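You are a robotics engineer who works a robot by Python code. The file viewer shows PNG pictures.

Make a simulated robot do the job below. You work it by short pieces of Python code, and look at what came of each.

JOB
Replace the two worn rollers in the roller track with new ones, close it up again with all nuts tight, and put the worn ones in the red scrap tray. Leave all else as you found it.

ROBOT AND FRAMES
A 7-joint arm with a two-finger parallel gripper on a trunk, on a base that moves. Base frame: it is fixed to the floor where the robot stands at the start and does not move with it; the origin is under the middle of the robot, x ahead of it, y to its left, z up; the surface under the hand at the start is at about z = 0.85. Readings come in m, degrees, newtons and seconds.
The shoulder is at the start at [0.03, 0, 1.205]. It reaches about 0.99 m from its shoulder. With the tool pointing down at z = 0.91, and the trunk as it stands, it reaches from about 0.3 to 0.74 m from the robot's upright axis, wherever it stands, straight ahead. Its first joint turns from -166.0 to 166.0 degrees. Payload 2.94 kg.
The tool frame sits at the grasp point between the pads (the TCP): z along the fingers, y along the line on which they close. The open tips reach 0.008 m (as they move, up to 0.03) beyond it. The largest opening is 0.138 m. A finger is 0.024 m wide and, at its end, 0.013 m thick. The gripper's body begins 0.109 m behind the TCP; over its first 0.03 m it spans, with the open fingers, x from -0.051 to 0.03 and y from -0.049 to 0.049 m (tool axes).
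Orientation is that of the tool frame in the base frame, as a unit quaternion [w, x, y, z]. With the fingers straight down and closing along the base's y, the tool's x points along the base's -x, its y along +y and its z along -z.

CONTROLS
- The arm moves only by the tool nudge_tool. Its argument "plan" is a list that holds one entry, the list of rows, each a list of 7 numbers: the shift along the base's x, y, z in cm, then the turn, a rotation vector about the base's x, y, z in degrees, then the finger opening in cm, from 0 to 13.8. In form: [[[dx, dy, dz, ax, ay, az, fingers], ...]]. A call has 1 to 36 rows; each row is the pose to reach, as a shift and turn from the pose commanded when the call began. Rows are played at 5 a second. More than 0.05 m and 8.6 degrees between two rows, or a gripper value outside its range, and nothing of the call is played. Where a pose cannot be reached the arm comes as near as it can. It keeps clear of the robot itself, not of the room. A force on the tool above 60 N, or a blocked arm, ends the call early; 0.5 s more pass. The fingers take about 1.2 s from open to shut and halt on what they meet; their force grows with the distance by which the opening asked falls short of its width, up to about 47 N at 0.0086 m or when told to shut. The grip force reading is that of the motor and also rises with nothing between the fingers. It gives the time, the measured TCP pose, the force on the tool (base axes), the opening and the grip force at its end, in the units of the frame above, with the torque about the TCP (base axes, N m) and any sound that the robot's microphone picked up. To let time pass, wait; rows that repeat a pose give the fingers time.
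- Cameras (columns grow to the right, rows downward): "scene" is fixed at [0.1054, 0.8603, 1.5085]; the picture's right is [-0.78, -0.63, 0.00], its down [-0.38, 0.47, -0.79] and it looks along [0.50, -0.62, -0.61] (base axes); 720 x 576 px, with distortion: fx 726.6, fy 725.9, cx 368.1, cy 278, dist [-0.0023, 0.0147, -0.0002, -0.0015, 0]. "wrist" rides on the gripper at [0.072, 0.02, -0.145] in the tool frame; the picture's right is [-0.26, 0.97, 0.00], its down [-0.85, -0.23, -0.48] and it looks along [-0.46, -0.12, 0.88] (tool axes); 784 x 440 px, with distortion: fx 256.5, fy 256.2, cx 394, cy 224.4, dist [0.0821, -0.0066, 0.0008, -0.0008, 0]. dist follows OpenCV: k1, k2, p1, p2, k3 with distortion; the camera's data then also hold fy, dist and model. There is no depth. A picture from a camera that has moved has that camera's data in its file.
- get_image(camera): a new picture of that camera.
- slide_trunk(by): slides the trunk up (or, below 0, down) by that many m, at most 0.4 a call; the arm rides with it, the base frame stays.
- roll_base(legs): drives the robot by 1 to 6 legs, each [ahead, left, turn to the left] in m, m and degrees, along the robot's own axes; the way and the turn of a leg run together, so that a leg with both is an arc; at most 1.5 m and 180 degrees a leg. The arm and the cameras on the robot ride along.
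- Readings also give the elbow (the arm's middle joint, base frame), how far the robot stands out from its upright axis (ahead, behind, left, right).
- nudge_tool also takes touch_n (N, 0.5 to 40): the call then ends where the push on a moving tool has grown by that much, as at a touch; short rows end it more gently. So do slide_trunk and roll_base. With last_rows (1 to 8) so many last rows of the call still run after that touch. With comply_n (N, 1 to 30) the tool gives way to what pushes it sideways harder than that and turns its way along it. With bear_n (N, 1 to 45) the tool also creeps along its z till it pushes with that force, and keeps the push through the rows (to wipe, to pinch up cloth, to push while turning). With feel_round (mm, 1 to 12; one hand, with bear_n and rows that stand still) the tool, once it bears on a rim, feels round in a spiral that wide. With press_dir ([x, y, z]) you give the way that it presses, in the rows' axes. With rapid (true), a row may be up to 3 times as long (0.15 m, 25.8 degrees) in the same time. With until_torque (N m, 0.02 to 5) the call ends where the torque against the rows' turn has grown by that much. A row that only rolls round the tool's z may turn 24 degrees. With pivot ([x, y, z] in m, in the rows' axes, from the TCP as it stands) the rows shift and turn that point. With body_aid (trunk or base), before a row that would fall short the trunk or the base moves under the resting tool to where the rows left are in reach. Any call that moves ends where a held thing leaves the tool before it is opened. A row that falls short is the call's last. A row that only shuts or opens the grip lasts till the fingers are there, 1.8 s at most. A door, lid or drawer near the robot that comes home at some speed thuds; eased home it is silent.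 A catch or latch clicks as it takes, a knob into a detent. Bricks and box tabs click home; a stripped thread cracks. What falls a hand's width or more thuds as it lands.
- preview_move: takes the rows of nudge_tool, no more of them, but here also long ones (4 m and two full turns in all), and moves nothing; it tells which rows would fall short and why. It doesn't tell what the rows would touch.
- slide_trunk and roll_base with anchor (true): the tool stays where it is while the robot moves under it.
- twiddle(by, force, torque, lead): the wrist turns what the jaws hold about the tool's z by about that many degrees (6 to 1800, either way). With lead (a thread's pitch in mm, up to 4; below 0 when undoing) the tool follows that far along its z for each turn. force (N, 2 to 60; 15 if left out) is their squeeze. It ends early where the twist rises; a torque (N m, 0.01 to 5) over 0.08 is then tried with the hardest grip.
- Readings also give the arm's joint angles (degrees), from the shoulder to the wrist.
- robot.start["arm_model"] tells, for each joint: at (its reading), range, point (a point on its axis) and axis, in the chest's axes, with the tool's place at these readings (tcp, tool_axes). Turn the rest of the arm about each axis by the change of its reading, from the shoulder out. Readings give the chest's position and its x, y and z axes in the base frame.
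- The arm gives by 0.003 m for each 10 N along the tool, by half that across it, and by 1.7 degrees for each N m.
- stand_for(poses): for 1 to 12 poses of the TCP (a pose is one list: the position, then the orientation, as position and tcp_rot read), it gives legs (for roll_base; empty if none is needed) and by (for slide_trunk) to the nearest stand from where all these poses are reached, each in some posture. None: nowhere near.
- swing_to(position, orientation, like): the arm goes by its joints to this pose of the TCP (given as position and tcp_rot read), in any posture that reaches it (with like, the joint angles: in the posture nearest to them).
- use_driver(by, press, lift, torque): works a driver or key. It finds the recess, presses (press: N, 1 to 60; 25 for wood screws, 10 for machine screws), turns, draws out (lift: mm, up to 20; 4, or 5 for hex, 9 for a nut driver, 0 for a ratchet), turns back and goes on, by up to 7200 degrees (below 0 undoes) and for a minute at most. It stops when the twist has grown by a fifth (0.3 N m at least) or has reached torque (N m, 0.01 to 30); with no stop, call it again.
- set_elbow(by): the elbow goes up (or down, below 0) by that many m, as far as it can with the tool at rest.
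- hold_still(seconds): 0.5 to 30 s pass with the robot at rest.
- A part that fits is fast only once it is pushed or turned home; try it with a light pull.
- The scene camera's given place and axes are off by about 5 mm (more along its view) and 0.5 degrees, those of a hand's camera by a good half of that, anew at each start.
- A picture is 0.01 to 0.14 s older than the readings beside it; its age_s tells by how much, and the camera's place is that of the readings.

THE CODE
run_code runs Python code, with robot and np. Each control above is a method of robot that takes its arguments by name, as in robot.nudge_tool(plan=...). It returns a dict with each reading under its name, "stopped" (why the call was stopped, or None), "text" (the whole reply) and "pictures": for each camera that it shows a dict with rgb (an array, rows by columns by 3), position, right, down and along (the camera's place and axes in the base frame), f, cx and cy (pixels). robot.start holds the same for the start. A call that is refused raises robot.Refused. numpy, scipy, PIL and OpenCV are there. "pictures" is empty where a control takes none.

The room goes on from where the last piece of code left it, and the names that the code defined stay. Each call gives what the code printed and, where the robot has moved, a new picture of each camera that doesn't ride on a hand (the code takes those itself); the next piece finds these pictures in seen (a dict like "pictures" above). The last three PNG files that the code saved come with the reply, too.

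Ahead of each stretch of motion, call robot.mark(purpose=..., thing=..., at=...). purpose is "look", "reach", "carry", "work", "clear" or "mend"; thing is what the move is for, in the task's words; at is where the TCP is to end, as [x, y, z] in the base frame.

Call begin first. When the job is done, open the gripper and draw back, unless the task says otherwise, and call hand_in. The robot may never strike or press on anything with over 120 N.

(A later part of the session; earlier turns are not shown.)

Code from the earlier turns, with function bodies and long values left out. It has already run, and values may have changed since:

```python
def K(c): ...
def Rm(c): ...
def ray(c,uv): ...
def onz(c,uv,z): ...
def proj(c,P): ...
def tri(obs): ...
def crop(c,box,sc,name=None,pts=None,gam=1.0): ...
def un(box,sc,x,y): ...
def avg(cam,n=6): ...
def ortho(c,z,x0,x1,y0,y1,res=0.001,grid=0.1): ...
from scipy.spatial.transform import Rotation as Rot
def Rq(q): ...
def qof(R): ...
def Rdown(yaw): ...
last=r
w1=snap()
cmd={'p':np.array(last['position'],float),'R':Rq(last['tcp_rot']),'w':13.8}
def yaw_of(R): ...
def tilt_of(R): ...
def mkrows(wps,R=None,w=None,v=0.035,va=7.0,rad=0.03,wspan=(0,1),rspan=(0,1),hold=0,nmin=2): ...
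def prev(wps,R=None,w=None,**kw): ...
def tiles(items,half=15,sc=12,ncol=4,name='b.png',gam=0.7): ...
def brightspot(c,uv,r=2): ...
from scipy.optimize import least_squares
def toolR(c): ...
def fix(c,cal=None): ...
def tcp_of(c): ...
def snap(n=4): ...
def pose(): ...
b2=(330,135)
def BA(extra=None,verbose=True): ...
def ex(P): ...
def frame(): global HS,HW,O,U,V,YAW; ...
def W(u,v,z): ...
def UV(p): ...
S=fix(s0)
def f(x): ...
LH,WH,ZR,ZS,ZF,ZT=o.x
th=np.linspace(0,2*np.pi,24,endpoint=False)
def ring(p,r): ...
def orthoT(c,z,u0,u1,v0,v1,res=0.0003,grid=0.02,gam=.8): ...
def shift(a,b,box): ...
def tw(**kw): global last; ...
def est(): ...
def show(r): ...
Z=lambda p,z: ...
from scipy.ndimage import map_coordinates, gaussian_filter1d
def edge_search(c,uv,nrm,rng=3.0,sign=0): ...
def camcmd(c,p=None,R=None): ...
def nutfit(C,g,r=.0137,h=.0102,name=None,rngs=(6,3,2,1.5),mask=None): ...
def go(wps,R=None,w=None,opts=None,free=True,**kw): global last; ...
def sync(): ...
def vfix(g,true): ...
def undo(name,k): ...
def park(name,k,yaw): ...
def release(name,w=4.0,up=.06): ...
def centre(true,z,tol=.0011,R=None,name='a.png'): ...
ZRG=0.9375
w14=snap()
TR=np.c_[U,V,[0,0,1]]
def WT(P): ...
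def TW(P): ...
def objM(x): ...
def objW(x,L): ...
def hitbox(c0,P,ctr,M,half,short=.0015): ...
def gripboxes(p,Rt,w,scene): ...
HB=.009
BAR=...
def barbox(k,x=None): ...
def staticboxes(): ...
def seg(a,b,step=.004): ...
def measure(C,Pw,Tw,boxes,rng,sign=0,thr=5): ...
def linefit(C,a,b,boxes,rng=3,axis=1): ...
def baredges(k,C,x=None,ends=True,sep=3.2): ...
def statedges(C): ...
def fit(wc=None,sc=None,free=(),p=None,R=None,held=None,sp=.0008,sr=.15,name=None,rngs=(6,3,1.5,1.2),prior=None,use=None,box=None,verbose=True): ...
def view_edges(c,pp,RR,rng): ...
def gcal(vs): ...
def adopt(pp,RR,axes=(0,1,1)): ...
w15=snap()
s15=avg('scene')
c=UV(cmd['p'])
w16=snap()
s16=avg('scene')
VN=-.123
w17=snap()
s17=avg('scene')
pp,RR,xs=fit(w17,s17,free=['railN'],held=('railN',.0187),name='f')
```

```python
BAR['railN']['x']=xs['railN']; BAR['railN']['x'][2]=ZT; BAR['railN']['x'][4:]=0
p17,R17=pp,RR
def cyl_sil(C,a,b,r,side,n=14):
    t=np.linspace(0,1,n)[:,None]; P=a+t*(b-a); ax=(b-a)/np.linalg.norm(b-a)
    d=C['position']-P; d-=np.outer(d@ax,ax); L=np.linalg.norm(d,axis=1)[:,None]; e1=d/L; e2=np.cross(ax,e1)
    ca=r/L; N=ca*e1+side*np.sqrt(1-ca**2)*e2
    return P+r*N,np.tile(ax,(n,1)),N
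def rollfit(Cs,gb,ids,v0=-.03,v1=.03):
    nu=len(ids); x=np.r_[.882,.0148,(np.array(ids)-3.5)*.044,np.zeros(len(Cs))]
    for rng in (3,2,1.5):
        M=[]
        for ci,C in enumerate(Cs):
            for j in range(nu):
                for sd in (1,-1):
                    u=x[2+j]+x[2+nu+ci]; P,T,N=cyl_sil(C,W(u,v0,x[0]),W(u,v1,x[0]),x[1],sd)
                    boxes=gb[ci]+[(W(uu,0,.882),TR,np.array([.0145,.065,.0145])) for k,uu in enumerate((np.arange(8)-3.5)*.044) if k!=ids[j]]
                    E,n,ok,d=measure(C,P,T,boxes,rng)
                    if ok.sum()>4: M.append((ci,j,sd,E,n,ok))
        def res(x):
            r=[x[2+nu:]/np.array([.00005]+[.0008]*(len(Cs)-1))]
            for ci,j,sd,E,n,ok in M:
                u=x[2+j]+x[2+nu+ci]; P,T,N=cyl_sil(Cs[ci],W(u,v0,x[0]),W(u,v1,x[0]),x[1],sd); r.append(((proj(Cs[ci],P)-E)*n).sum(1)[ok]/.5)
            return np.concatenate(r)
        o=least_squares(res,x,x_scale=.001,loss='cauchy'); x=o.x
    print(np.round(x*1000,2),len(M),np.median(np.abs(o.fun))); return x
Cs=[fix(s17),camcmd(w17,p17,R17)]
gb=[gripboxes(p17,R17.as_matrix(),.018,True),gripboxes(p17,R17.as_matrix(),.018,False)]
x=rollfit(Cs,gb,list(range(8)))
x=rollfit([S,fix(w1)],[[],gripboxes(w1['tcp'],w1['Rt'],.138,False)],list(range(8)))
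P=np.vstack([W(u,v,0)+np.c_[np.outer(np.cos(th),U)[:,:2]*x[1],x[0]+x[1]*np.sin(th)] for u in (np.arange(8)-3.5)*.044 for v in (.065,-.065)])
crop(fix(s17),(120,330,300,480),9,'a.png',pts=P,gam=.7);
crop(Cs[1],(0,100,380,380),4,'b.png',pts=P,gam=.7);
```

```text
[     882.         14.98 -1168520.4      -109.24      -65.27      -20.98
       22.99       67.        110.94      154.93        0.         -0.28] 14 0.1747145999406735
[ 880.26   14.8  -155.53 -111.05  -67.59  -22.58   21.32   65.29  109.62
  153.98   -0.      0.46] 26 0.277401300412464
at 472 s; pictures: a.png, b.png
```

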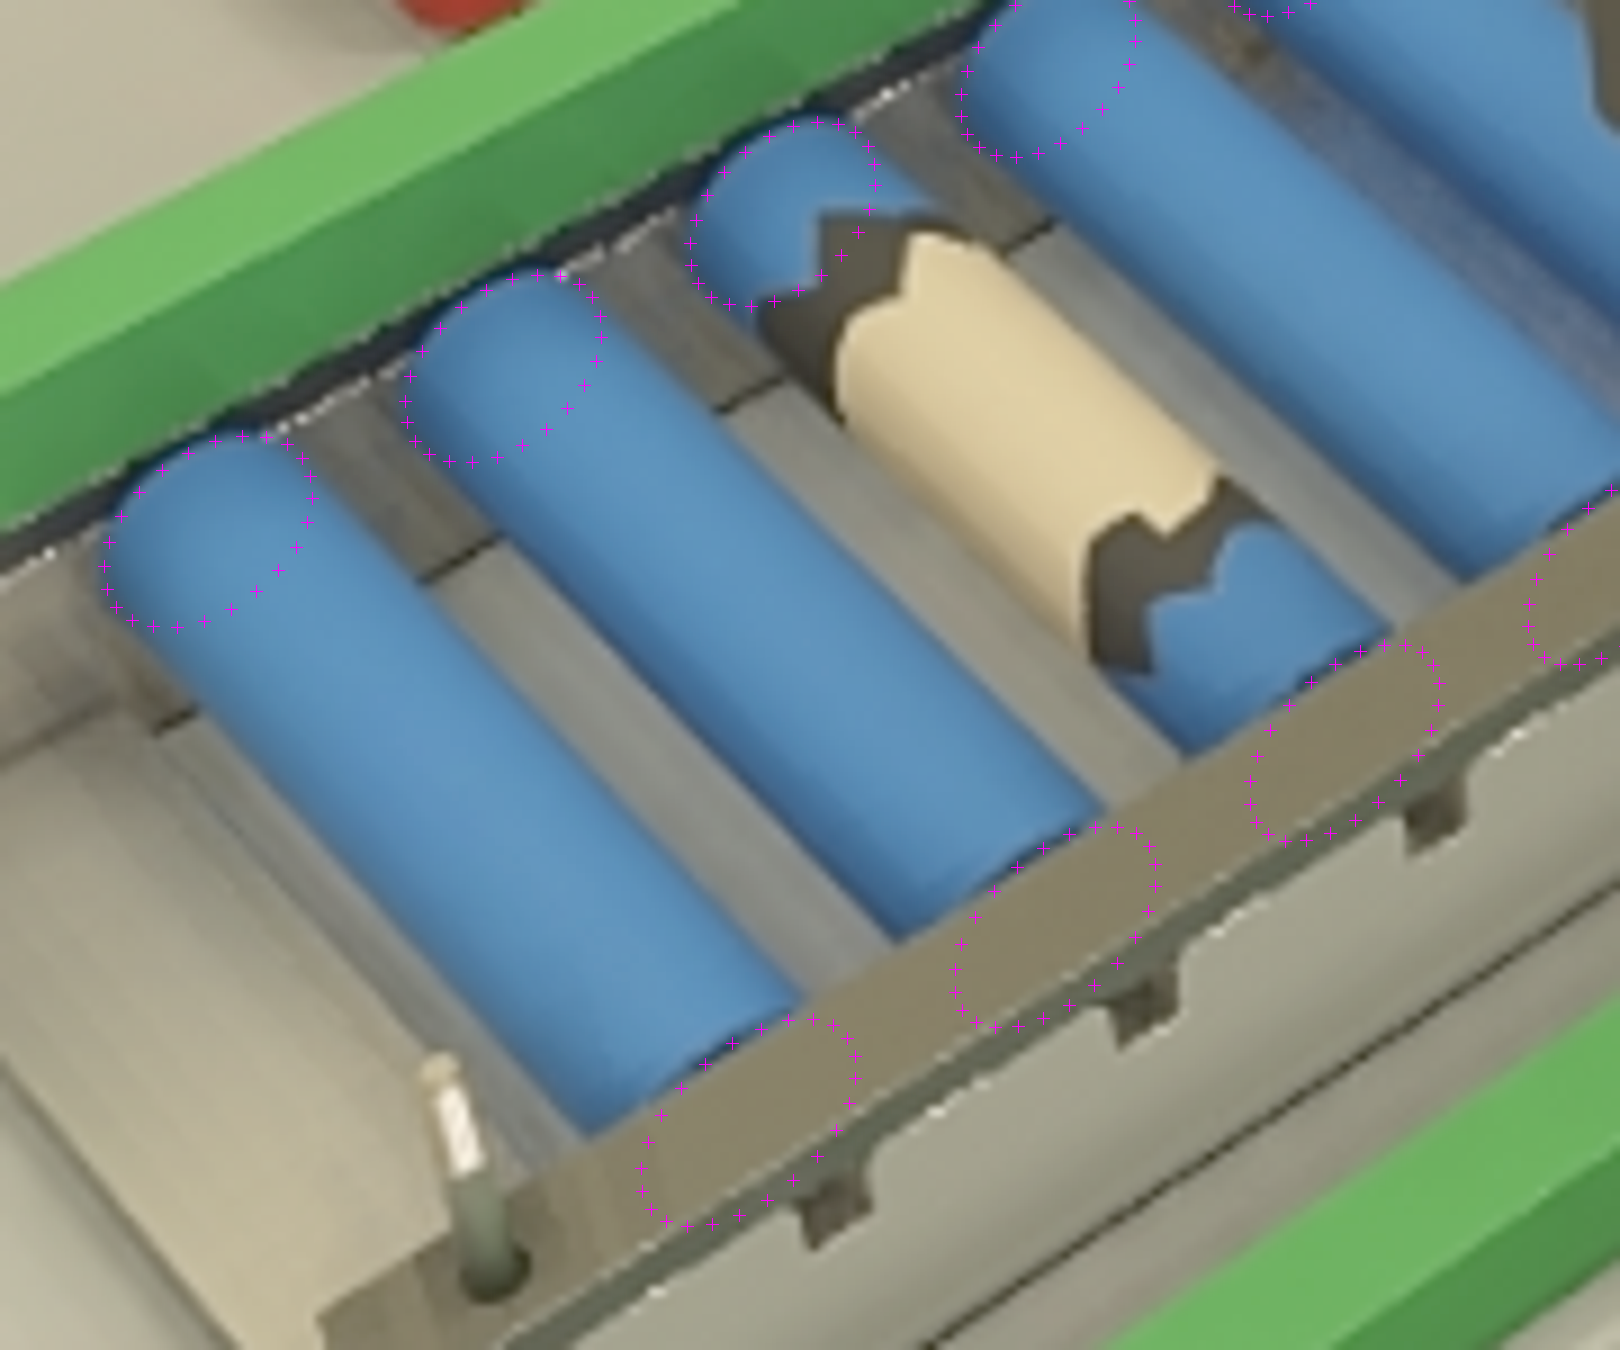

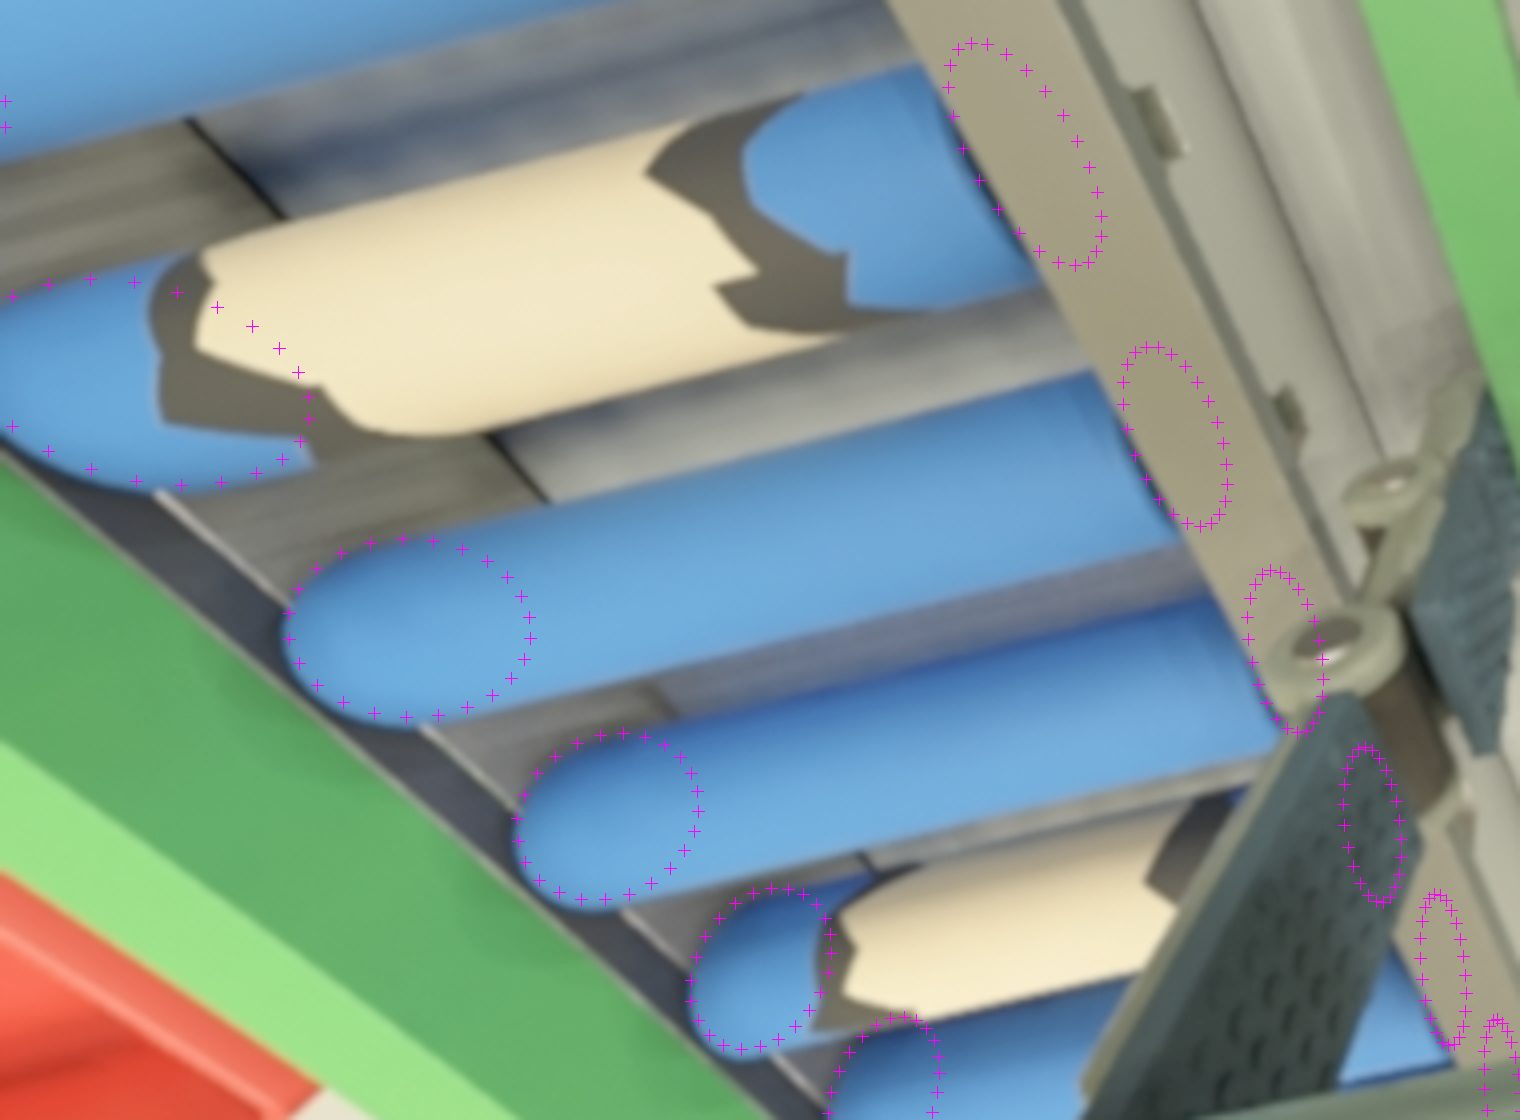

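```python
def tool_onx(uv,x):
    C=camcmd(w17,np.zeros(3),Rot.identity()); d=ray(C,uv); return C['position']+d*(x-C['position'][0])/d[0]
for nm,uv in [('18 pp+',un((100,0),3,1006,711)),('18 pp-',un((100,0),3,696,782)),('28 pp+',un((330,150),10,1143,828)),('28 pp+ b',un((300,120),7,1012,786)),('40 pp+',un((330,150),10,1308,783)),('50 pp+',un(b2,9,1284,820))]:
    print(nm,tool_onx(uv,.013)*1000)
ZAX=.8812
adopt(p17,R17,axes=(.7,.7,.7))
release('near green rail',w=2.5)
robot.mark(purpose='reach',thing='near dark strip',at=W(0.0005,-HW,.9225).tolist())
c=UV(cmd['p'])
go([W(c[0],c[1],.950),W(0.0005,-HW,.950),W(0.0005,-HW,.930)],Rdown(YAW+90),w=2.8,wspan=(.4,.7),rad=.015,v=.022)
w18=snap(); s18=avg('scene')
_,_,xs=fit(None,s18,free=['railN','stripN'],prior=[.001,.001,.0001,.01,.0003,.001])
for k in xs: BAR[k]['x']=xs[k]
pp,RR,_=fit(w18,name='f')
```

```text
18 pp+ [ 13.      23.9053 -49.6799]
18 pp- [ 13.     -23.2489 -49.1333]
28 pp+ [ 13.      28.0261 -47.9158]
28 pp+ b [ 13.      28.2135 -47.5793]
40 pp+ [ 13.      35.2221 -47.3965]
50 pp+ [ 13.      40.1111 -47.8457]
t 472.8 est [0.4744 0.4559 0.8885] uv [  -0.6 -122.7  888.5] cmd [  -0.5 -122.9  888.7] yaw 81.55 tilt [0.01 0.03] F [-0.2, -0.8, -0.7] M [0.04, 0.0, 0.03] w 0.0251 g 0.0 J [-7.3, 38.3, 25.0, 124.1, -37.8, 25.2, -26.8] stop: None
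    ['mean force: [-0.12, -0.29, 0.25]']
t 474.8 est [0.5209 0.4512 0.9298] uv [  1.3 -76.  929.8] cmd [  0.6 -75.9 930. ] yaw 81.59 tilt [ 0.13 -0.05] F [0.7, 0.5, 0.2] M [0.01, -0.01, 0.0] w 0.0272 g 0.0 J [-1.1, 37.1, 30.3, 116.4, -32.5, 34.8, -35.6] stop: None
hand uvz [  1.28 -76.02 929.83] +- [0.8 0.8 0.8] yaw-YAW 89.70 tilt [ 0.13 -0.05]  moved [0. 0. 0.]
railN [  -1.04 -122.73  848.86] [-0.01 -0.01  0.01] +- [0.1  0.12 0.1 ] [0.03 0.02 0.06] holes L/R [[191.3, -122.8, 848.8], [-193.4, -122.7, 848.9]]
stripN [ -0.57 -75.85 889.  ] [-0.01 -0.    0.  ] +- [0.23 0.14 0.1 ] [0.05 0.02 0.06] holes L/R [[191.8, -75.9, 889.0], [-192.9, -75.8, 889.0]]
  edges [(0, 'railN', 102, -0.15), (0, 'railN', 102, -0.11), (0, 'railN', 102, 0.28), (0, 'railN', 13, 0.12), (0, 'railN', 16, 0.05), (0, 'railN', 16, -0.11), (0, 'stripN', 73, 0.05), (0, 'stripN', 86, -0.12), (0, 'stripN', 84, 0.09), (0, 'stripN', 12, 0.04)]
hand uvz [  1.27 -74.5  927.4 ] +- [0.8  0.15 0.18] yaw-YAW 89.73 tilt [-0.08 -0.07]  moved [-0.    1.52 -2.42]
  edges [(0, 'railN', 30, -0.16), (0, 'railF', 35, 0.47), (0, 'railF', 42, 0.03), (0, 'railF', 48, -0.1), (0, 'stripN', 22, -0.12)]
at 475 s; pictures: scene, f0.png
```

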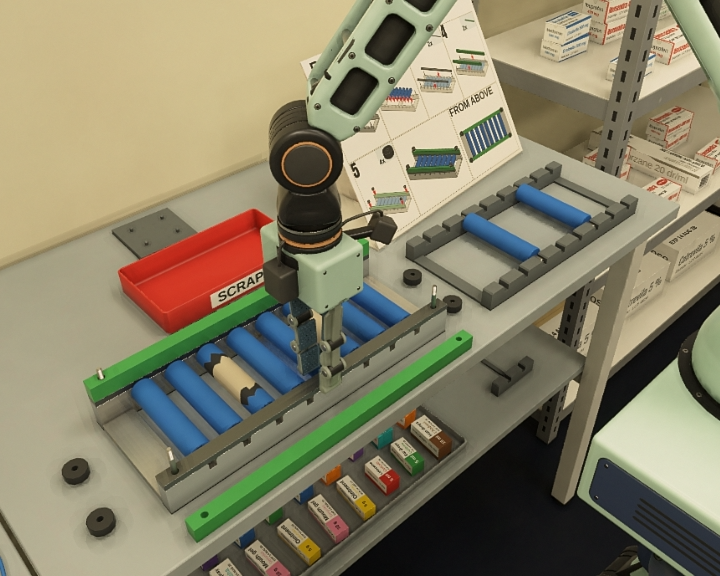

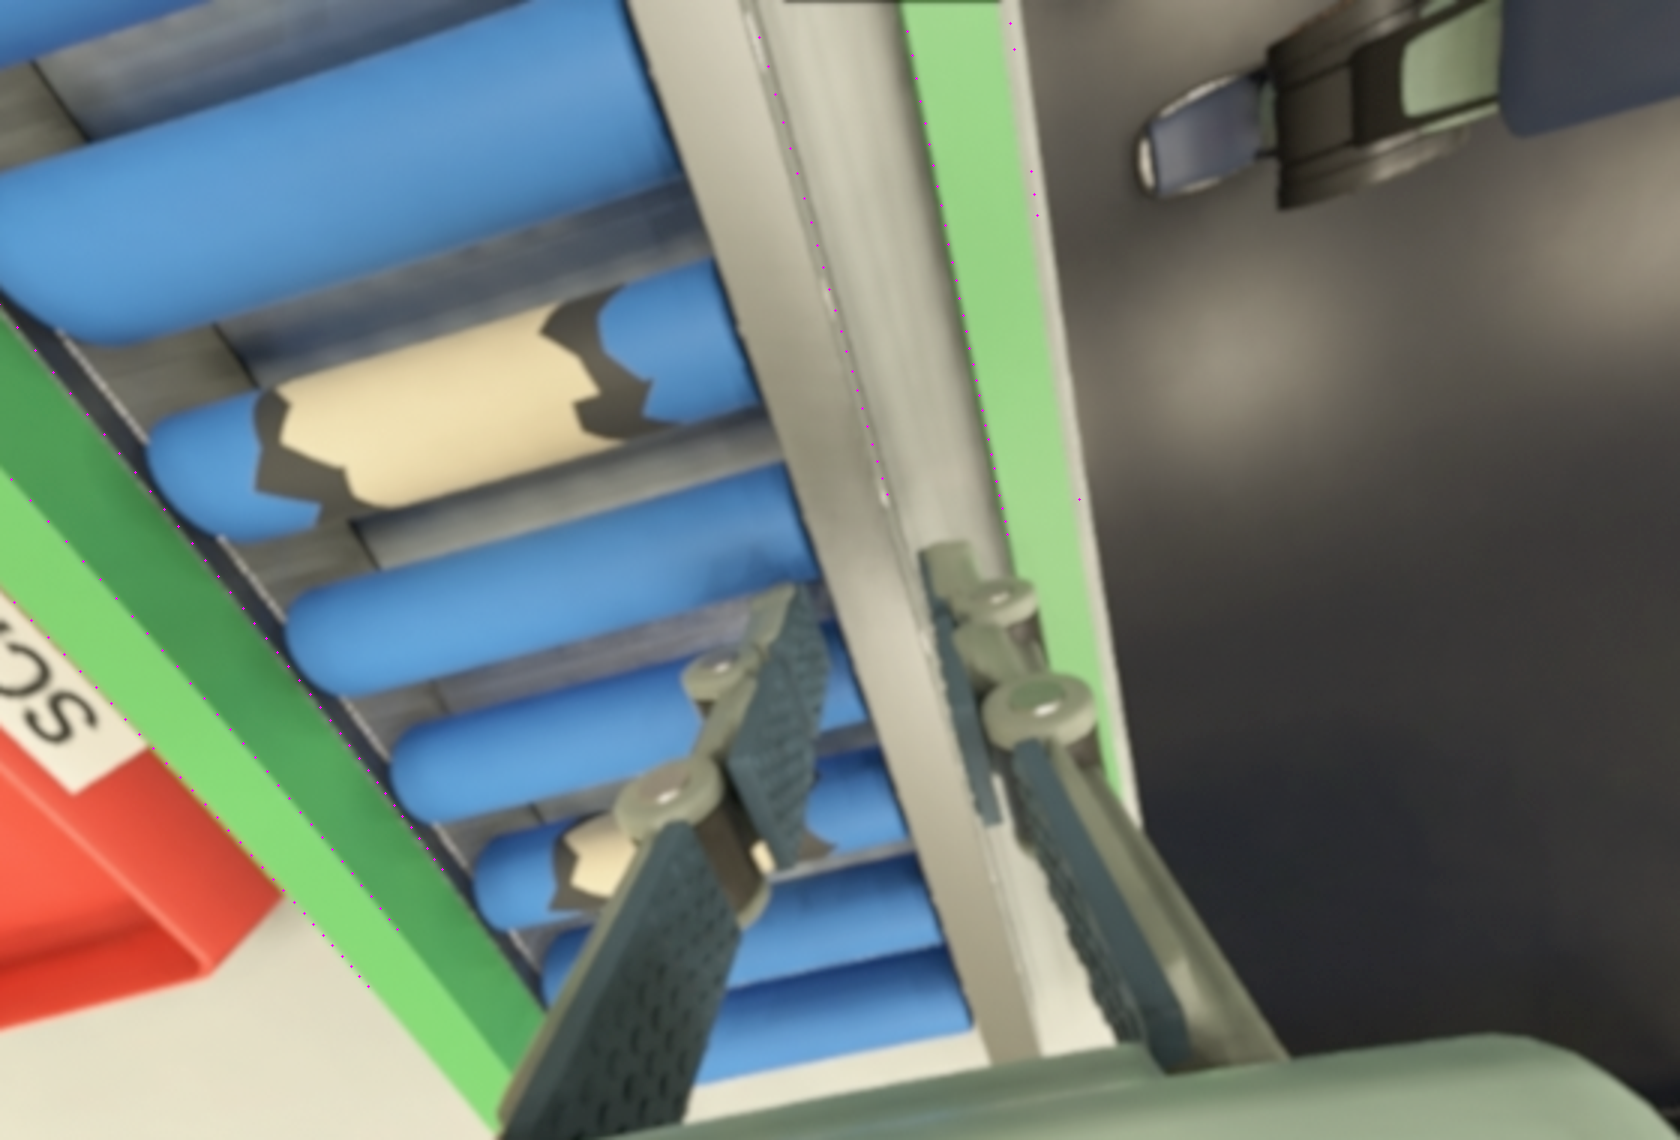

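```python
def baredges(k,C,x=None,ends=True,sep=3.2):
    b=BAR[k]; x=b['x'] if x is None else x; h=b['h']; c=(TW(C['position'])-x[:3])@objM(x); Lh=LH-.004
    sv=1 if c[1]>HB else -1 if c[1]<-HB else 0; su=1 if c[0]>LH else -1 if c[0]<-LH else 0
    E=[]; wr=C['f']<400
    px=lambda a,b_: np.linalg.norm(np.diff(proj(C,objW(x,[a,b_])),axis=0))
    side_ok=sv!=0 and px([0,sv*HB,0],[0,sv*HB,h])>sep and (not wr or abs(c[1])>.06)
    for s in (1,-1):
        if s!=sv or side_ok: E.append(((-Lh,s*HB,h),(Lh,s*HB,h),.004))
    seated=abs(x[2]-ZF)<.003 or abs(x[2]-ZS)<.003
    if sv and (side_ok or wr) and not (wr and seated): E.append(((-Lh,sv*HB,0),(Lh,sv*HB,0),.004))
    if ends and not wr:
        for s in (1,-1):
            if s!=su: E.append(((s*LH,-HB+.002,h),(s*LH,HB-.002,h),.001))
            if sv and s!=su and h>.01: E.append(((s*LH,sv*HB,.003),(s*LH,sv*HB,h-.003),.001))
        if su and h>.01: E.append(((su*LH,-sv*HB,.003),(su*LH,-sv*HB,h-.003),.001))
    return E
def coarse(wc,p0,R0,free=()):
    """best sideways offset of the hand, by edge strength"""
    C=camcmd(wc,p0,R0); boxes=staticboxes()+[barbox(k) for k in BAR]+gripboxes(p0,R0.as_matrix(),last['width'],False)
    Ps=[];Ns=[]
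    for k,(a,b,st) in [(k,e) for k in BAR if k not in free for e in baredges(k,C)]+[(None,e) for e in statedges(C)]:
        P,T=seg(a,b,st); Pw=objW(BAR[k]['x'],P) if k else WT(P); E,n,ok,d=measure(C,Pw,T@TR.T,boxes,5,thr=0.01)
        Ps.append(Pw[ok]); Ns.append(n[ok])
    Pw=np.vstack(Ps); n=np.vstack(Ns); I=wc['rgb'].astype(float); best=[]
    for dv in np.arange(-.003,.00301,.0003):
        uv=proj(C,Pw-dv*V); f=lambda q:np.stack([map_coordinates(I[...,k],[q[:,1],q[:,0]],order=1) for k in range(3)],-1)
        best.append((np.sqrt(np.linalg.norm(f(uv+n*.7)-f(uv-n*.7),axis=1)).mean(),dv))
    return max(best)[1]
def rfit(wc,sc=None,**kw):
    p0,R0=est(); dv=coarse(wc,p0,R0,kw.get('free',())); print('coarse dv',round(dv*1000,1))
    return fit(wc,sc,p=p0+dv*V,R=R0,rngs=kw.pop('rngs',(2.5,2,1.5,1.2)),**kw)
pp,RR,_=rfit(w18,name='f')
```

```text
coarse dv -1.5
hand uvz [  1.28 -76.07 929.43] +- [0.8  0.12 0.15] yaw-YAW 89.82 tilt [-0.31  0.04]  moved [ 0.    1.45 -0.4 ]
  edges [(0, 'railN', 34, -0.51), (0, 'railN', 9, 0.15), (0, 'railF', 34, 0.5), (0, 'railF', 44, -0.07), (0, 'stripN', 40, -0.17), (0, None, 22, 0.38)]
at 475 s; pictures: f0.png
```

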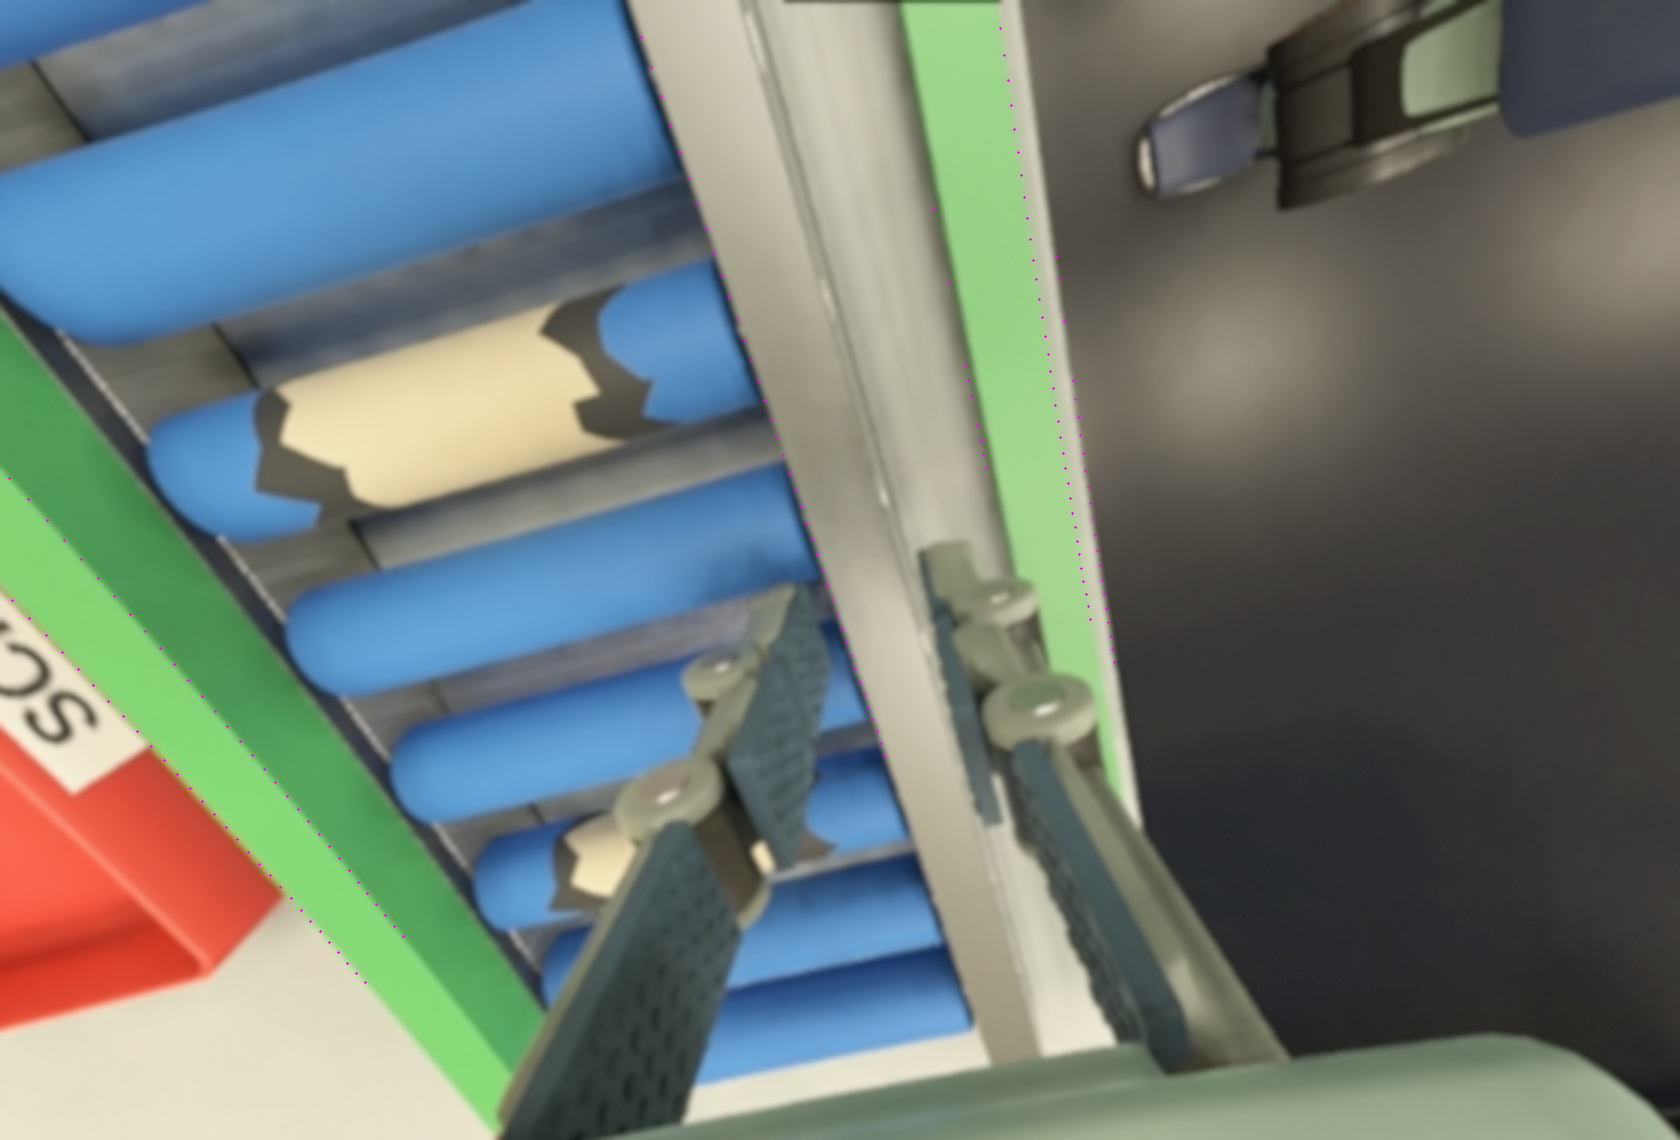

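```python
adopt(pp,RR,axes=(0,.6,.7))
r=go([W(0.0005,-HW,.9203)],Rdown(YAW+90),opts=dict(touch_n=2),v=.002,free=False)
w19=snap(); s19=avg('scene')
pp,RR,_=rfit(w19)
crop(s19,(270,330,370,420),14,'a.png',gam=.7);
crop(w19,(310,150,480,290),8,'b.png',gam=.8);
```

```text
t 476.7 est [0.5219 0.4502 0.9236] uv [  0.5 -74.9 923.6] cmd [  0.5 -75.9 923.6] yaw 81.60 tilt [0.11 0.03] F [-0.1, 0.5, -0.1] M [0.0, -0.02, 0.04] w 0.0272 g 0.0 J [-1.7, 37.7, 29.7, 116.4, -33.0, 34.1, -35.1] stop: stopped in row 7: the force on the tool changed by as much as was asked; the commanded pose now lies on the row's line, as far along as the tool got
    ["stopped in row 7: the force on the tool changed by as much as was asked; the commanded pose now lies on the row's line, as far along as the tool got"]
coarse dv -1.5
hand uvz [  0.49 -75.95 923.88] +- [0.8  0.12 0.15] yaw-YAW 89.85 tilt [-0.18  0.05]  moved [0.   0.46 0.25]
  edges [(0, 'railN', 34, -0.52), (0, 'railN', 10, 0.15), (0, 'railF', 41, -0.12), (0, 'railF', 41, 0.04), (0, 'stripN', 40, -0.19), (0, None, 17, 0.29)]
at 477 s; pictures: scene, a.png, b.png
```

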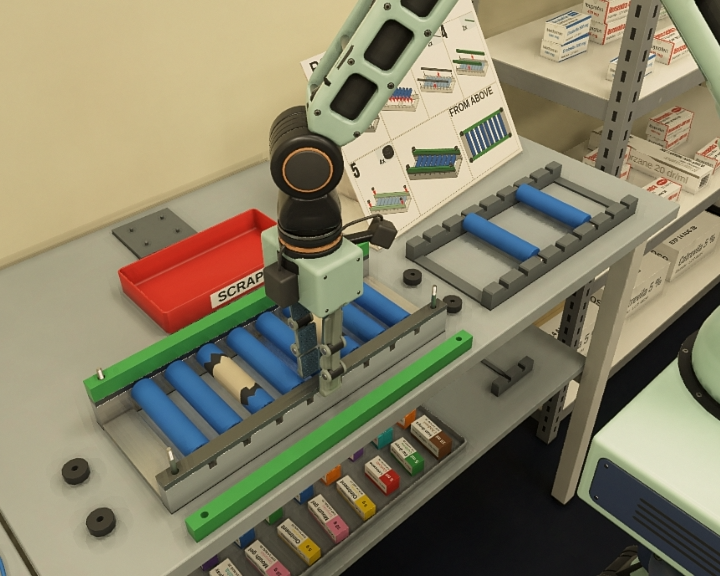

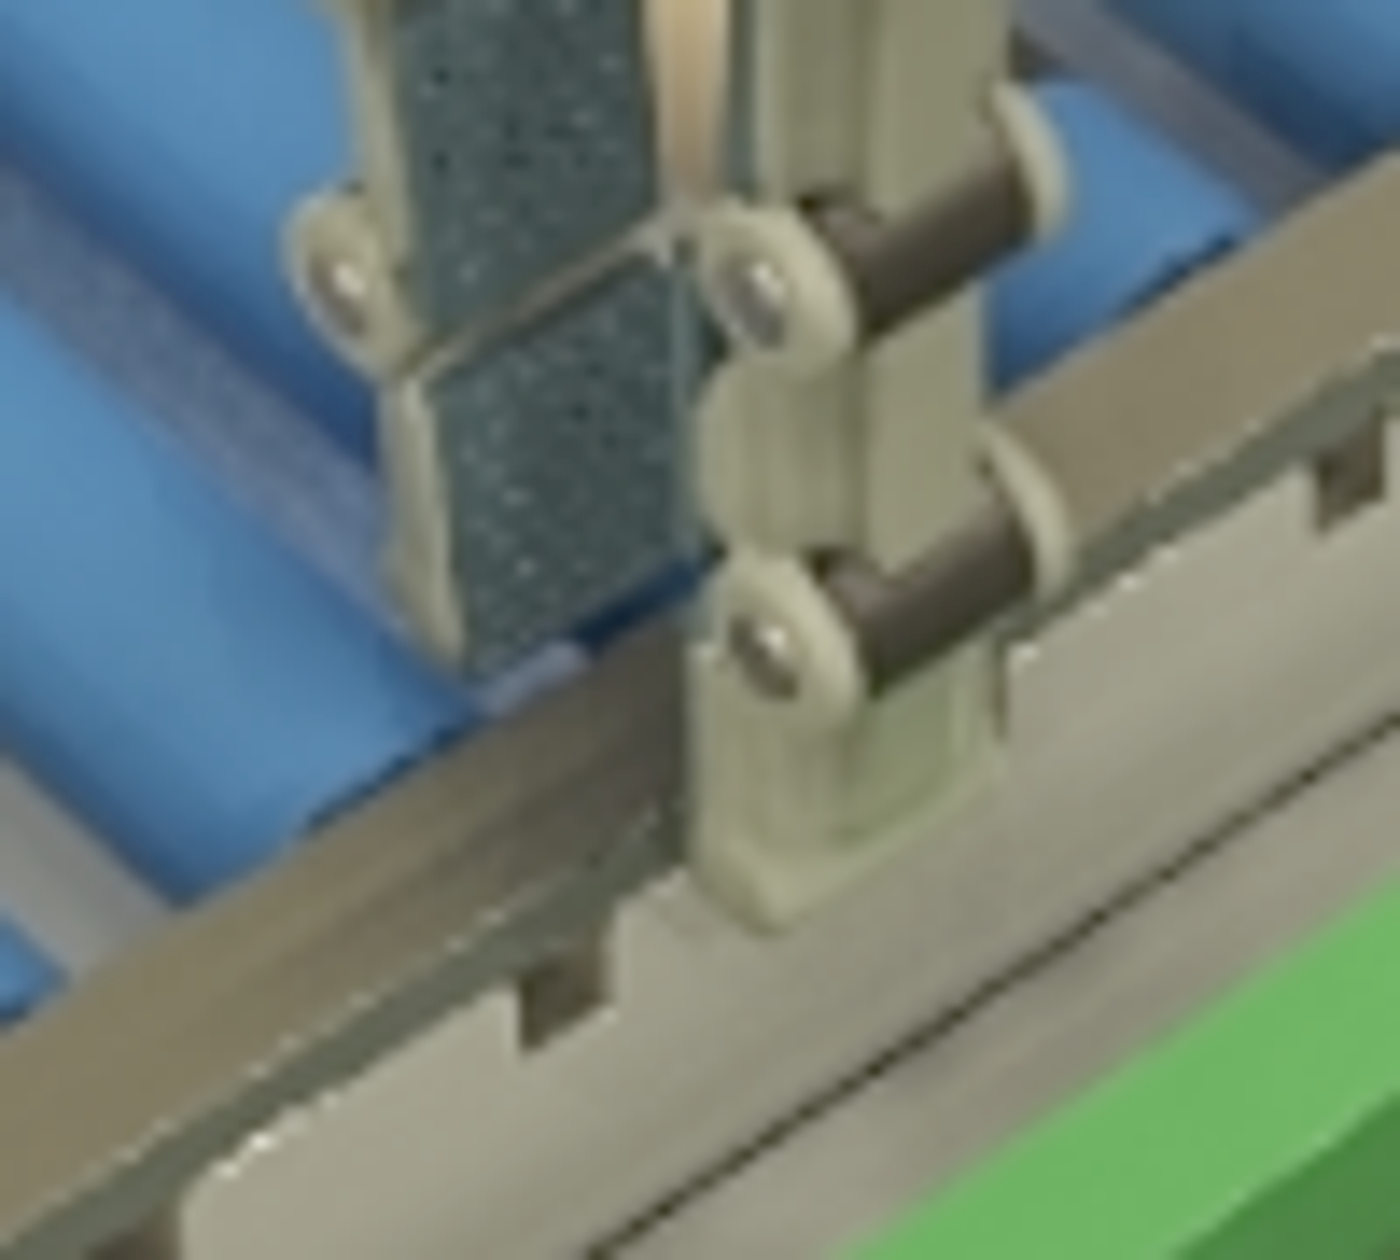

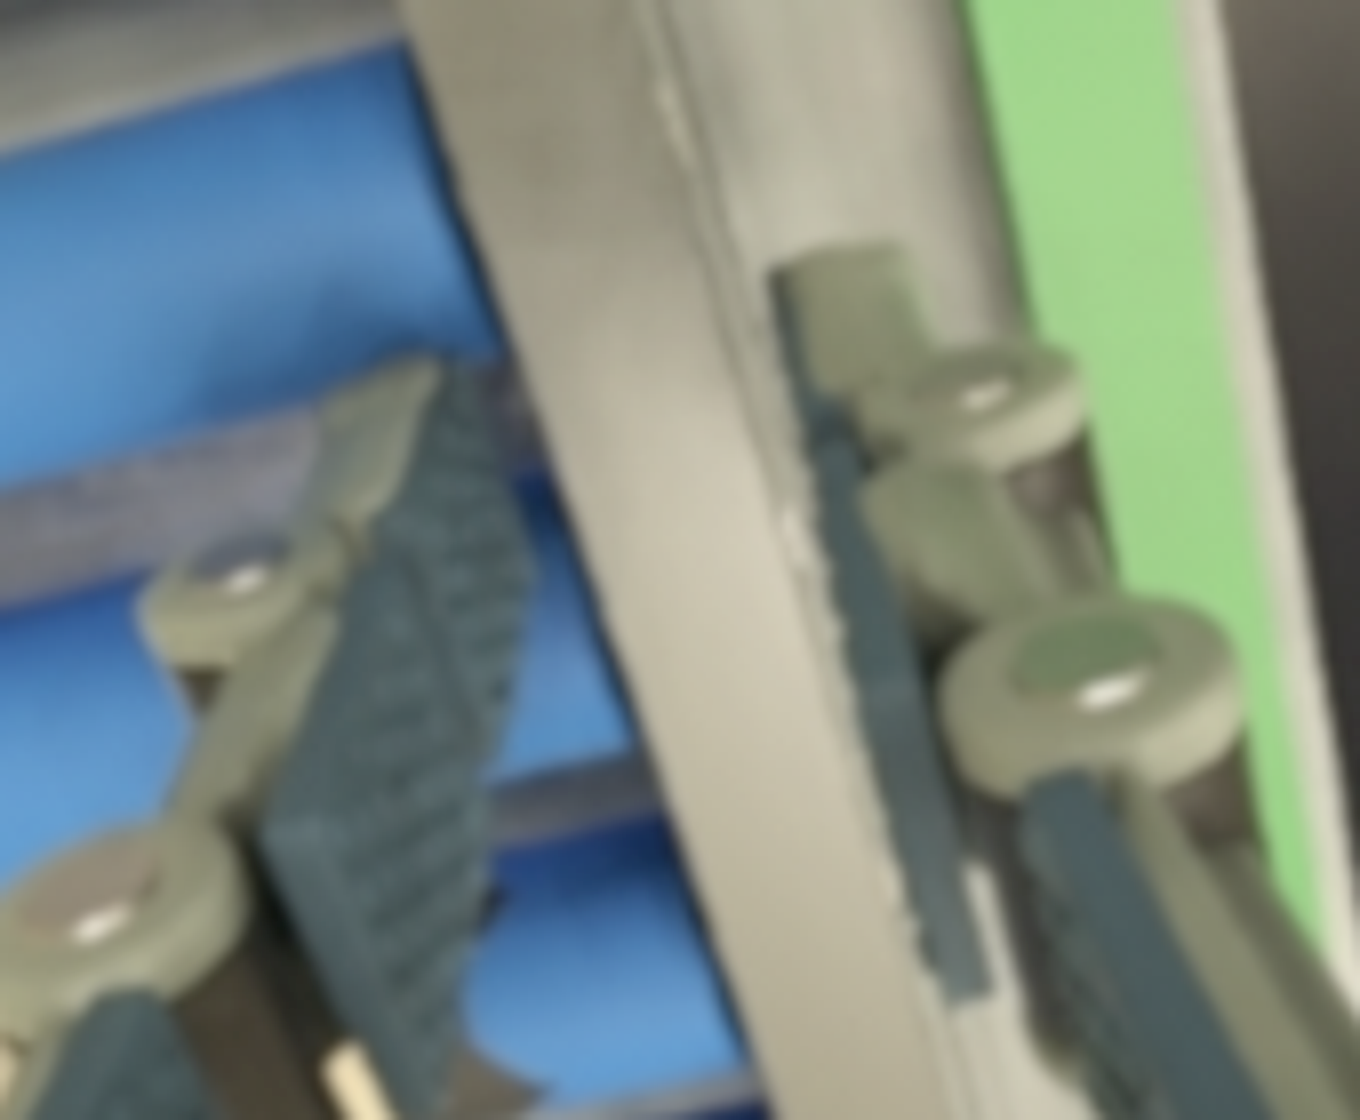

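```python
def onv(C,uv,v):
    d=ray(C,uv); t=(v-(C['position']-O)@V)/(d@V); return UV(C['position']+t*d)
S19=fix(s19)
print('pad corner',onv(S19,un((270,330),14,470,682),-.0624)*1000)
print('outer distal pin',onv(S19,un((270,330),14,762,652),-.076-.0136-.0139)*1000,'prox',onv(S19,un((270,330),14,757,298),-.076-.0136-.015)*1000,'inner distal',onv(S19,un((270,330),14,340,290),-.076+.0136+.0139)*1000)
Cs=[S19,camcmd(w19,pp,RR)]
gb=[gripboxes(pp,RR.as_matrix(),.027,True),gripboxes(pp,RR.as_matrix(),.027,False)]
x=rollfit(Cs,gb,[2,3,4,5,6,7],-.04,.02)
x=rollfit(Cs,gb,[2,3,4,5,6,7],-.06,-.02)
```

```text
pad corner [ 13.1673 -62.4    896.4412]
outer distal pin [  14.0075 -103.5     931.9876] prox [  13.5403 -104.6     971.2177] inner distal [ 13.2374 -48.5    931.9396]
[882.04  14.92 -65.22 -21.03  23.17  66.93 110.97 154.91  -0.     0.03] 12 0.1871968425419872
[882.31  14.91 -65.26 -21.3   23.35  67.03 111.09 154.99  -0.     0.19] 14 0.18136460427255263
at 477 s; pictures: none, as the robot has not moved
```

```python
cmd['p']=W(.0006,-.0759,.9239)
go([W(0.0003,-HW,.9212)],w=2.3,nmin=3,hold=1,free=False)
go([cmd['p']],w=0,nmin=2,hold=2,free=False)
w20=snap(); s20=avg('scene')
pp,RR,xs=rfit(w20,s20,free=['stripN'],prior=[.001,.001,.0002,.01,.0003,.001])
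crop(s20,(270,330,370,420),14,'a.png',gam=.7);
```

```text
t 477.9 est [0.5218 0.4508 0.9226] uv [  1.  -75.1 922.6] cmd [  0.3 -75.9 921.2] yaw 81.59 tilt [0.29 0.03] F [-0.9, 0.6, 5.3] M [0.0, -0.06, -0.01] w 0.0233 g 0.1 J [-1.8, 37.9, 29.5, 116.3, -33.2, 33.8, -35.0] stop: None
t 479.3 est [0.5229 0.4508 0.9229] uv [  1.1 -74.  922.9] cmd [  0.3 -75.9 921.2] yaw 81.84 tilt [ 0.21 -0.01] F [-0.1, -0.3, 2.8] M [-0.02, -0.05, 0.02] w 0.0179 g 47.1 J [-1.7, 38.0, 29.6, 116.2, -33.1, 34.0, -35.2] stop: None
    ['mean force: [0.12, 0.9, 3.17]']
coarse dv -2.7
hand uvz [  1.13 -75.5  922.47] +- [0.8  0.16 0.17] yaw-YAW 90.03 tilt [-0.06  0.02]  moved [ 0.    1.22 -0.44]
stripN [ -0.57 -75.19 889.16] [ 0. -0.  0.] +- [0.26 0.14 0.18] [0.05 0.02 0.06] holes L/R [[191.8, -75.2, 889.2], [-192.9, -75.2, 889.2]]
  edges [(0, 'railN', 35, -0.6), (0, 'railN', 12, 0.05), (0, 'railF', 43, -0.03), (0, 'railF', 44, -0.0), (0, 'stripN', 27, -0.1), (0, None, 21, 0.49), (1, 'stripN', 65, 0.23), (1, 'stripN', 86, 0.09), (1, 'stripN', 80, -0.03), (1, 'stripN', 12, 0.0)]
at 479 s; pictures: scene, a.png
```

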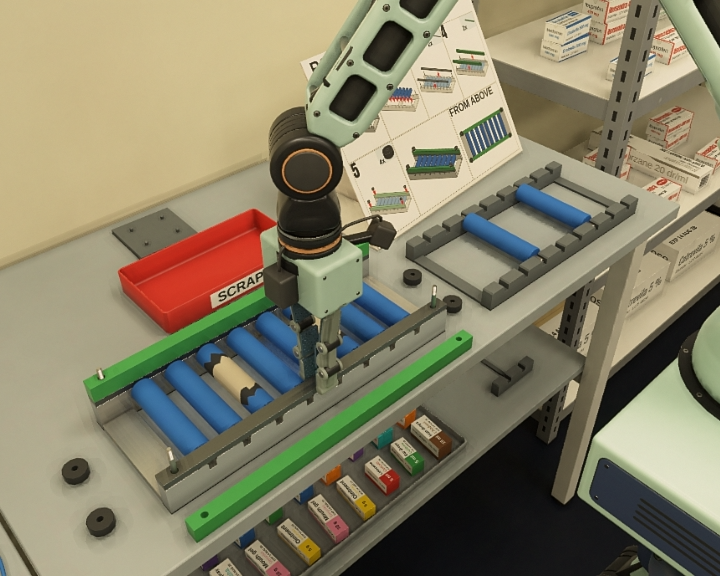

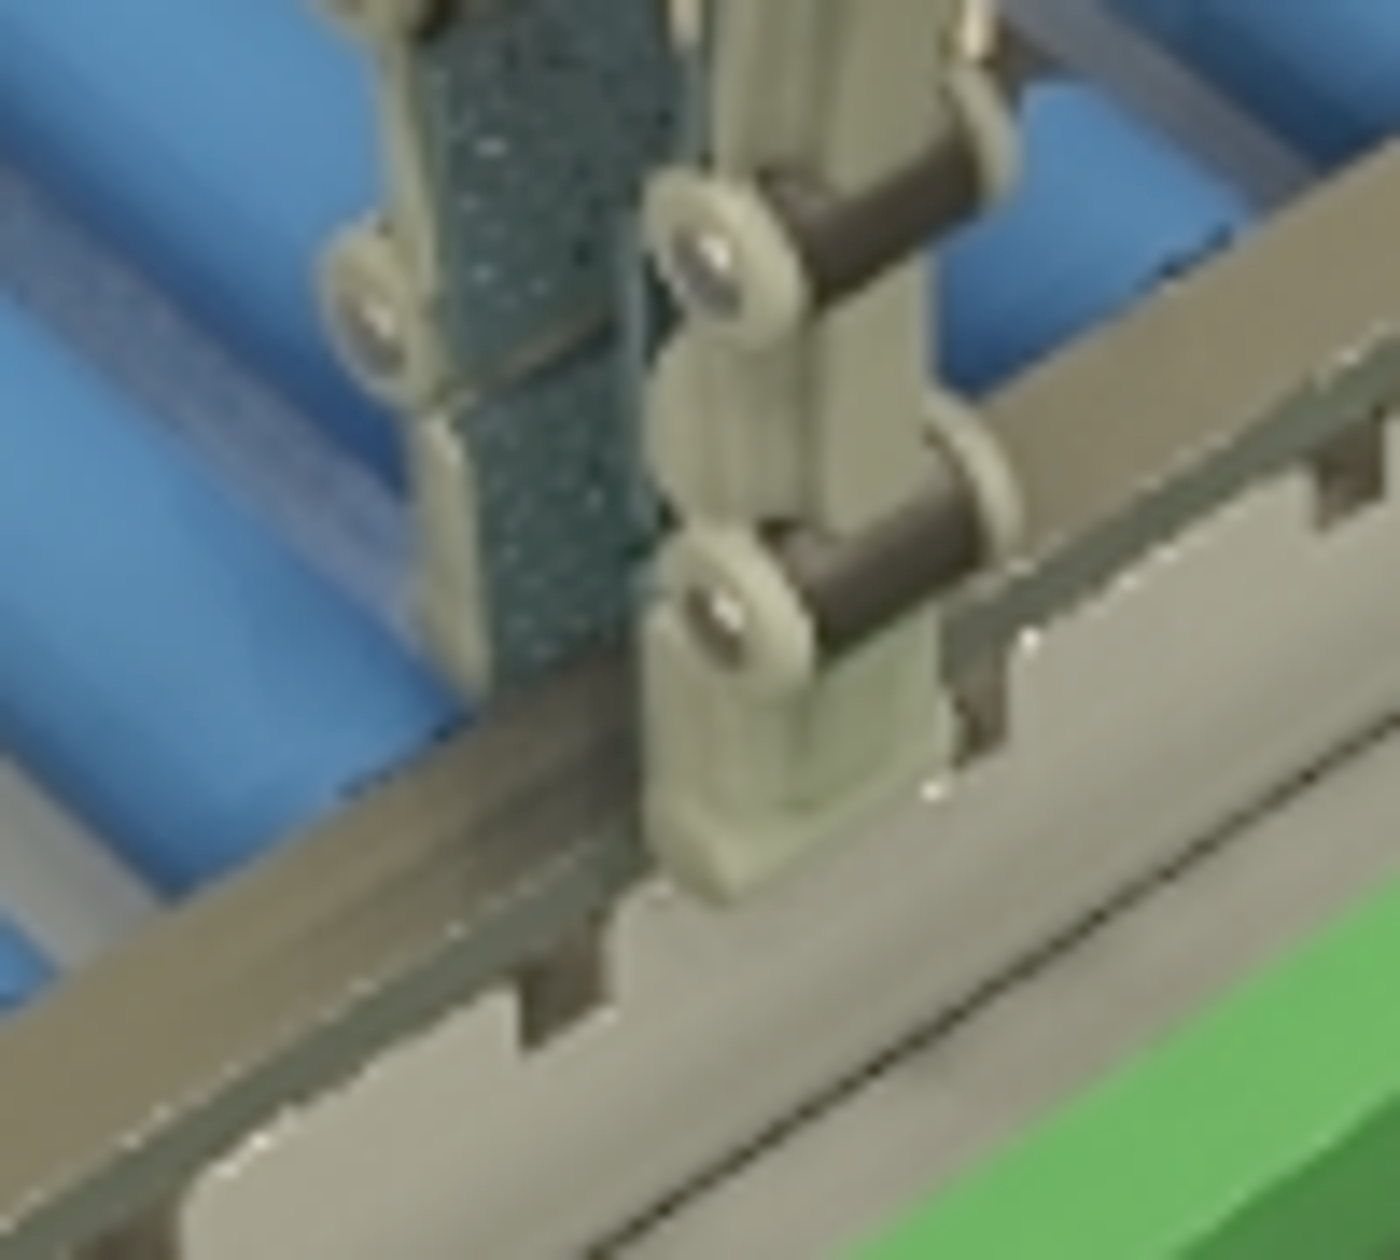

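```python
robot.mark(purpose='carry',thing='near dark strip',at=W(0,VN,.9045).tolist())
r=go([W(0.0,-HW-.0007,.9225+.052)],opts=dict(touch_n=14),v=.005,free=False)
w21=snap(); s21=avg('scene')
BAR['stripN']['x']=np.array([0,-HW,ZF+.052,0,0,0])
pp,RR,xs=rfit(w21,s21,free=['stripN'],held=('stripN',.0263),name='f',rngs=(4,2.5,1.5,1.2))
```

```text
t 482.5 est [0.5215 0.4499 0.9751] uv [  0.1 -75.2 975.1] cmd [ -0.  -76.6 974.5] yaw 81.79 tilt [ 0.13 -0.05] F [0.5, -0.1, -2.0] M [-0.01, 0.0, -0.03] w 0.0179 g 46.6 J [2.4, 31.7, 34.6, 116.0, -27.6, 40.4, -39.8] stop: None
coarse dv -1.5
hand uvz [  0.12 -76.16 975.25] +- [0.8  0.23 0.19] yaw-YAW 89.93 tilt [-0.03 -0.06]  moved [-0.    0.56  0.16]
stripN [ -1.15 -75.97 942.28] [ 0.08 -0.08  0.02] +- [0.58 0.24 0.3 ] [0.12 0.15 0.36] holes L/R [[191.2, -75.7, 942.0], [-193.5, -76.2, 942.5]]
  edges [(0, 'railN', 46, -0.33), (0, 'railF', 56, -0.04), (0, 'railF', 51, 0.08), (0, 'stripN', 27, -0.04), (0, 'stripN', 22, -0.01), (0, None, 41, 0.57), (1, 'stripN', 84, 0.0), (1, 'stripN', 89, -0.02), (1, 'stripN', 88, 0.09), (1, 'stripN', 13, 0.01)]
at 483 s; pictures: scene, f0.png, f1.png
```

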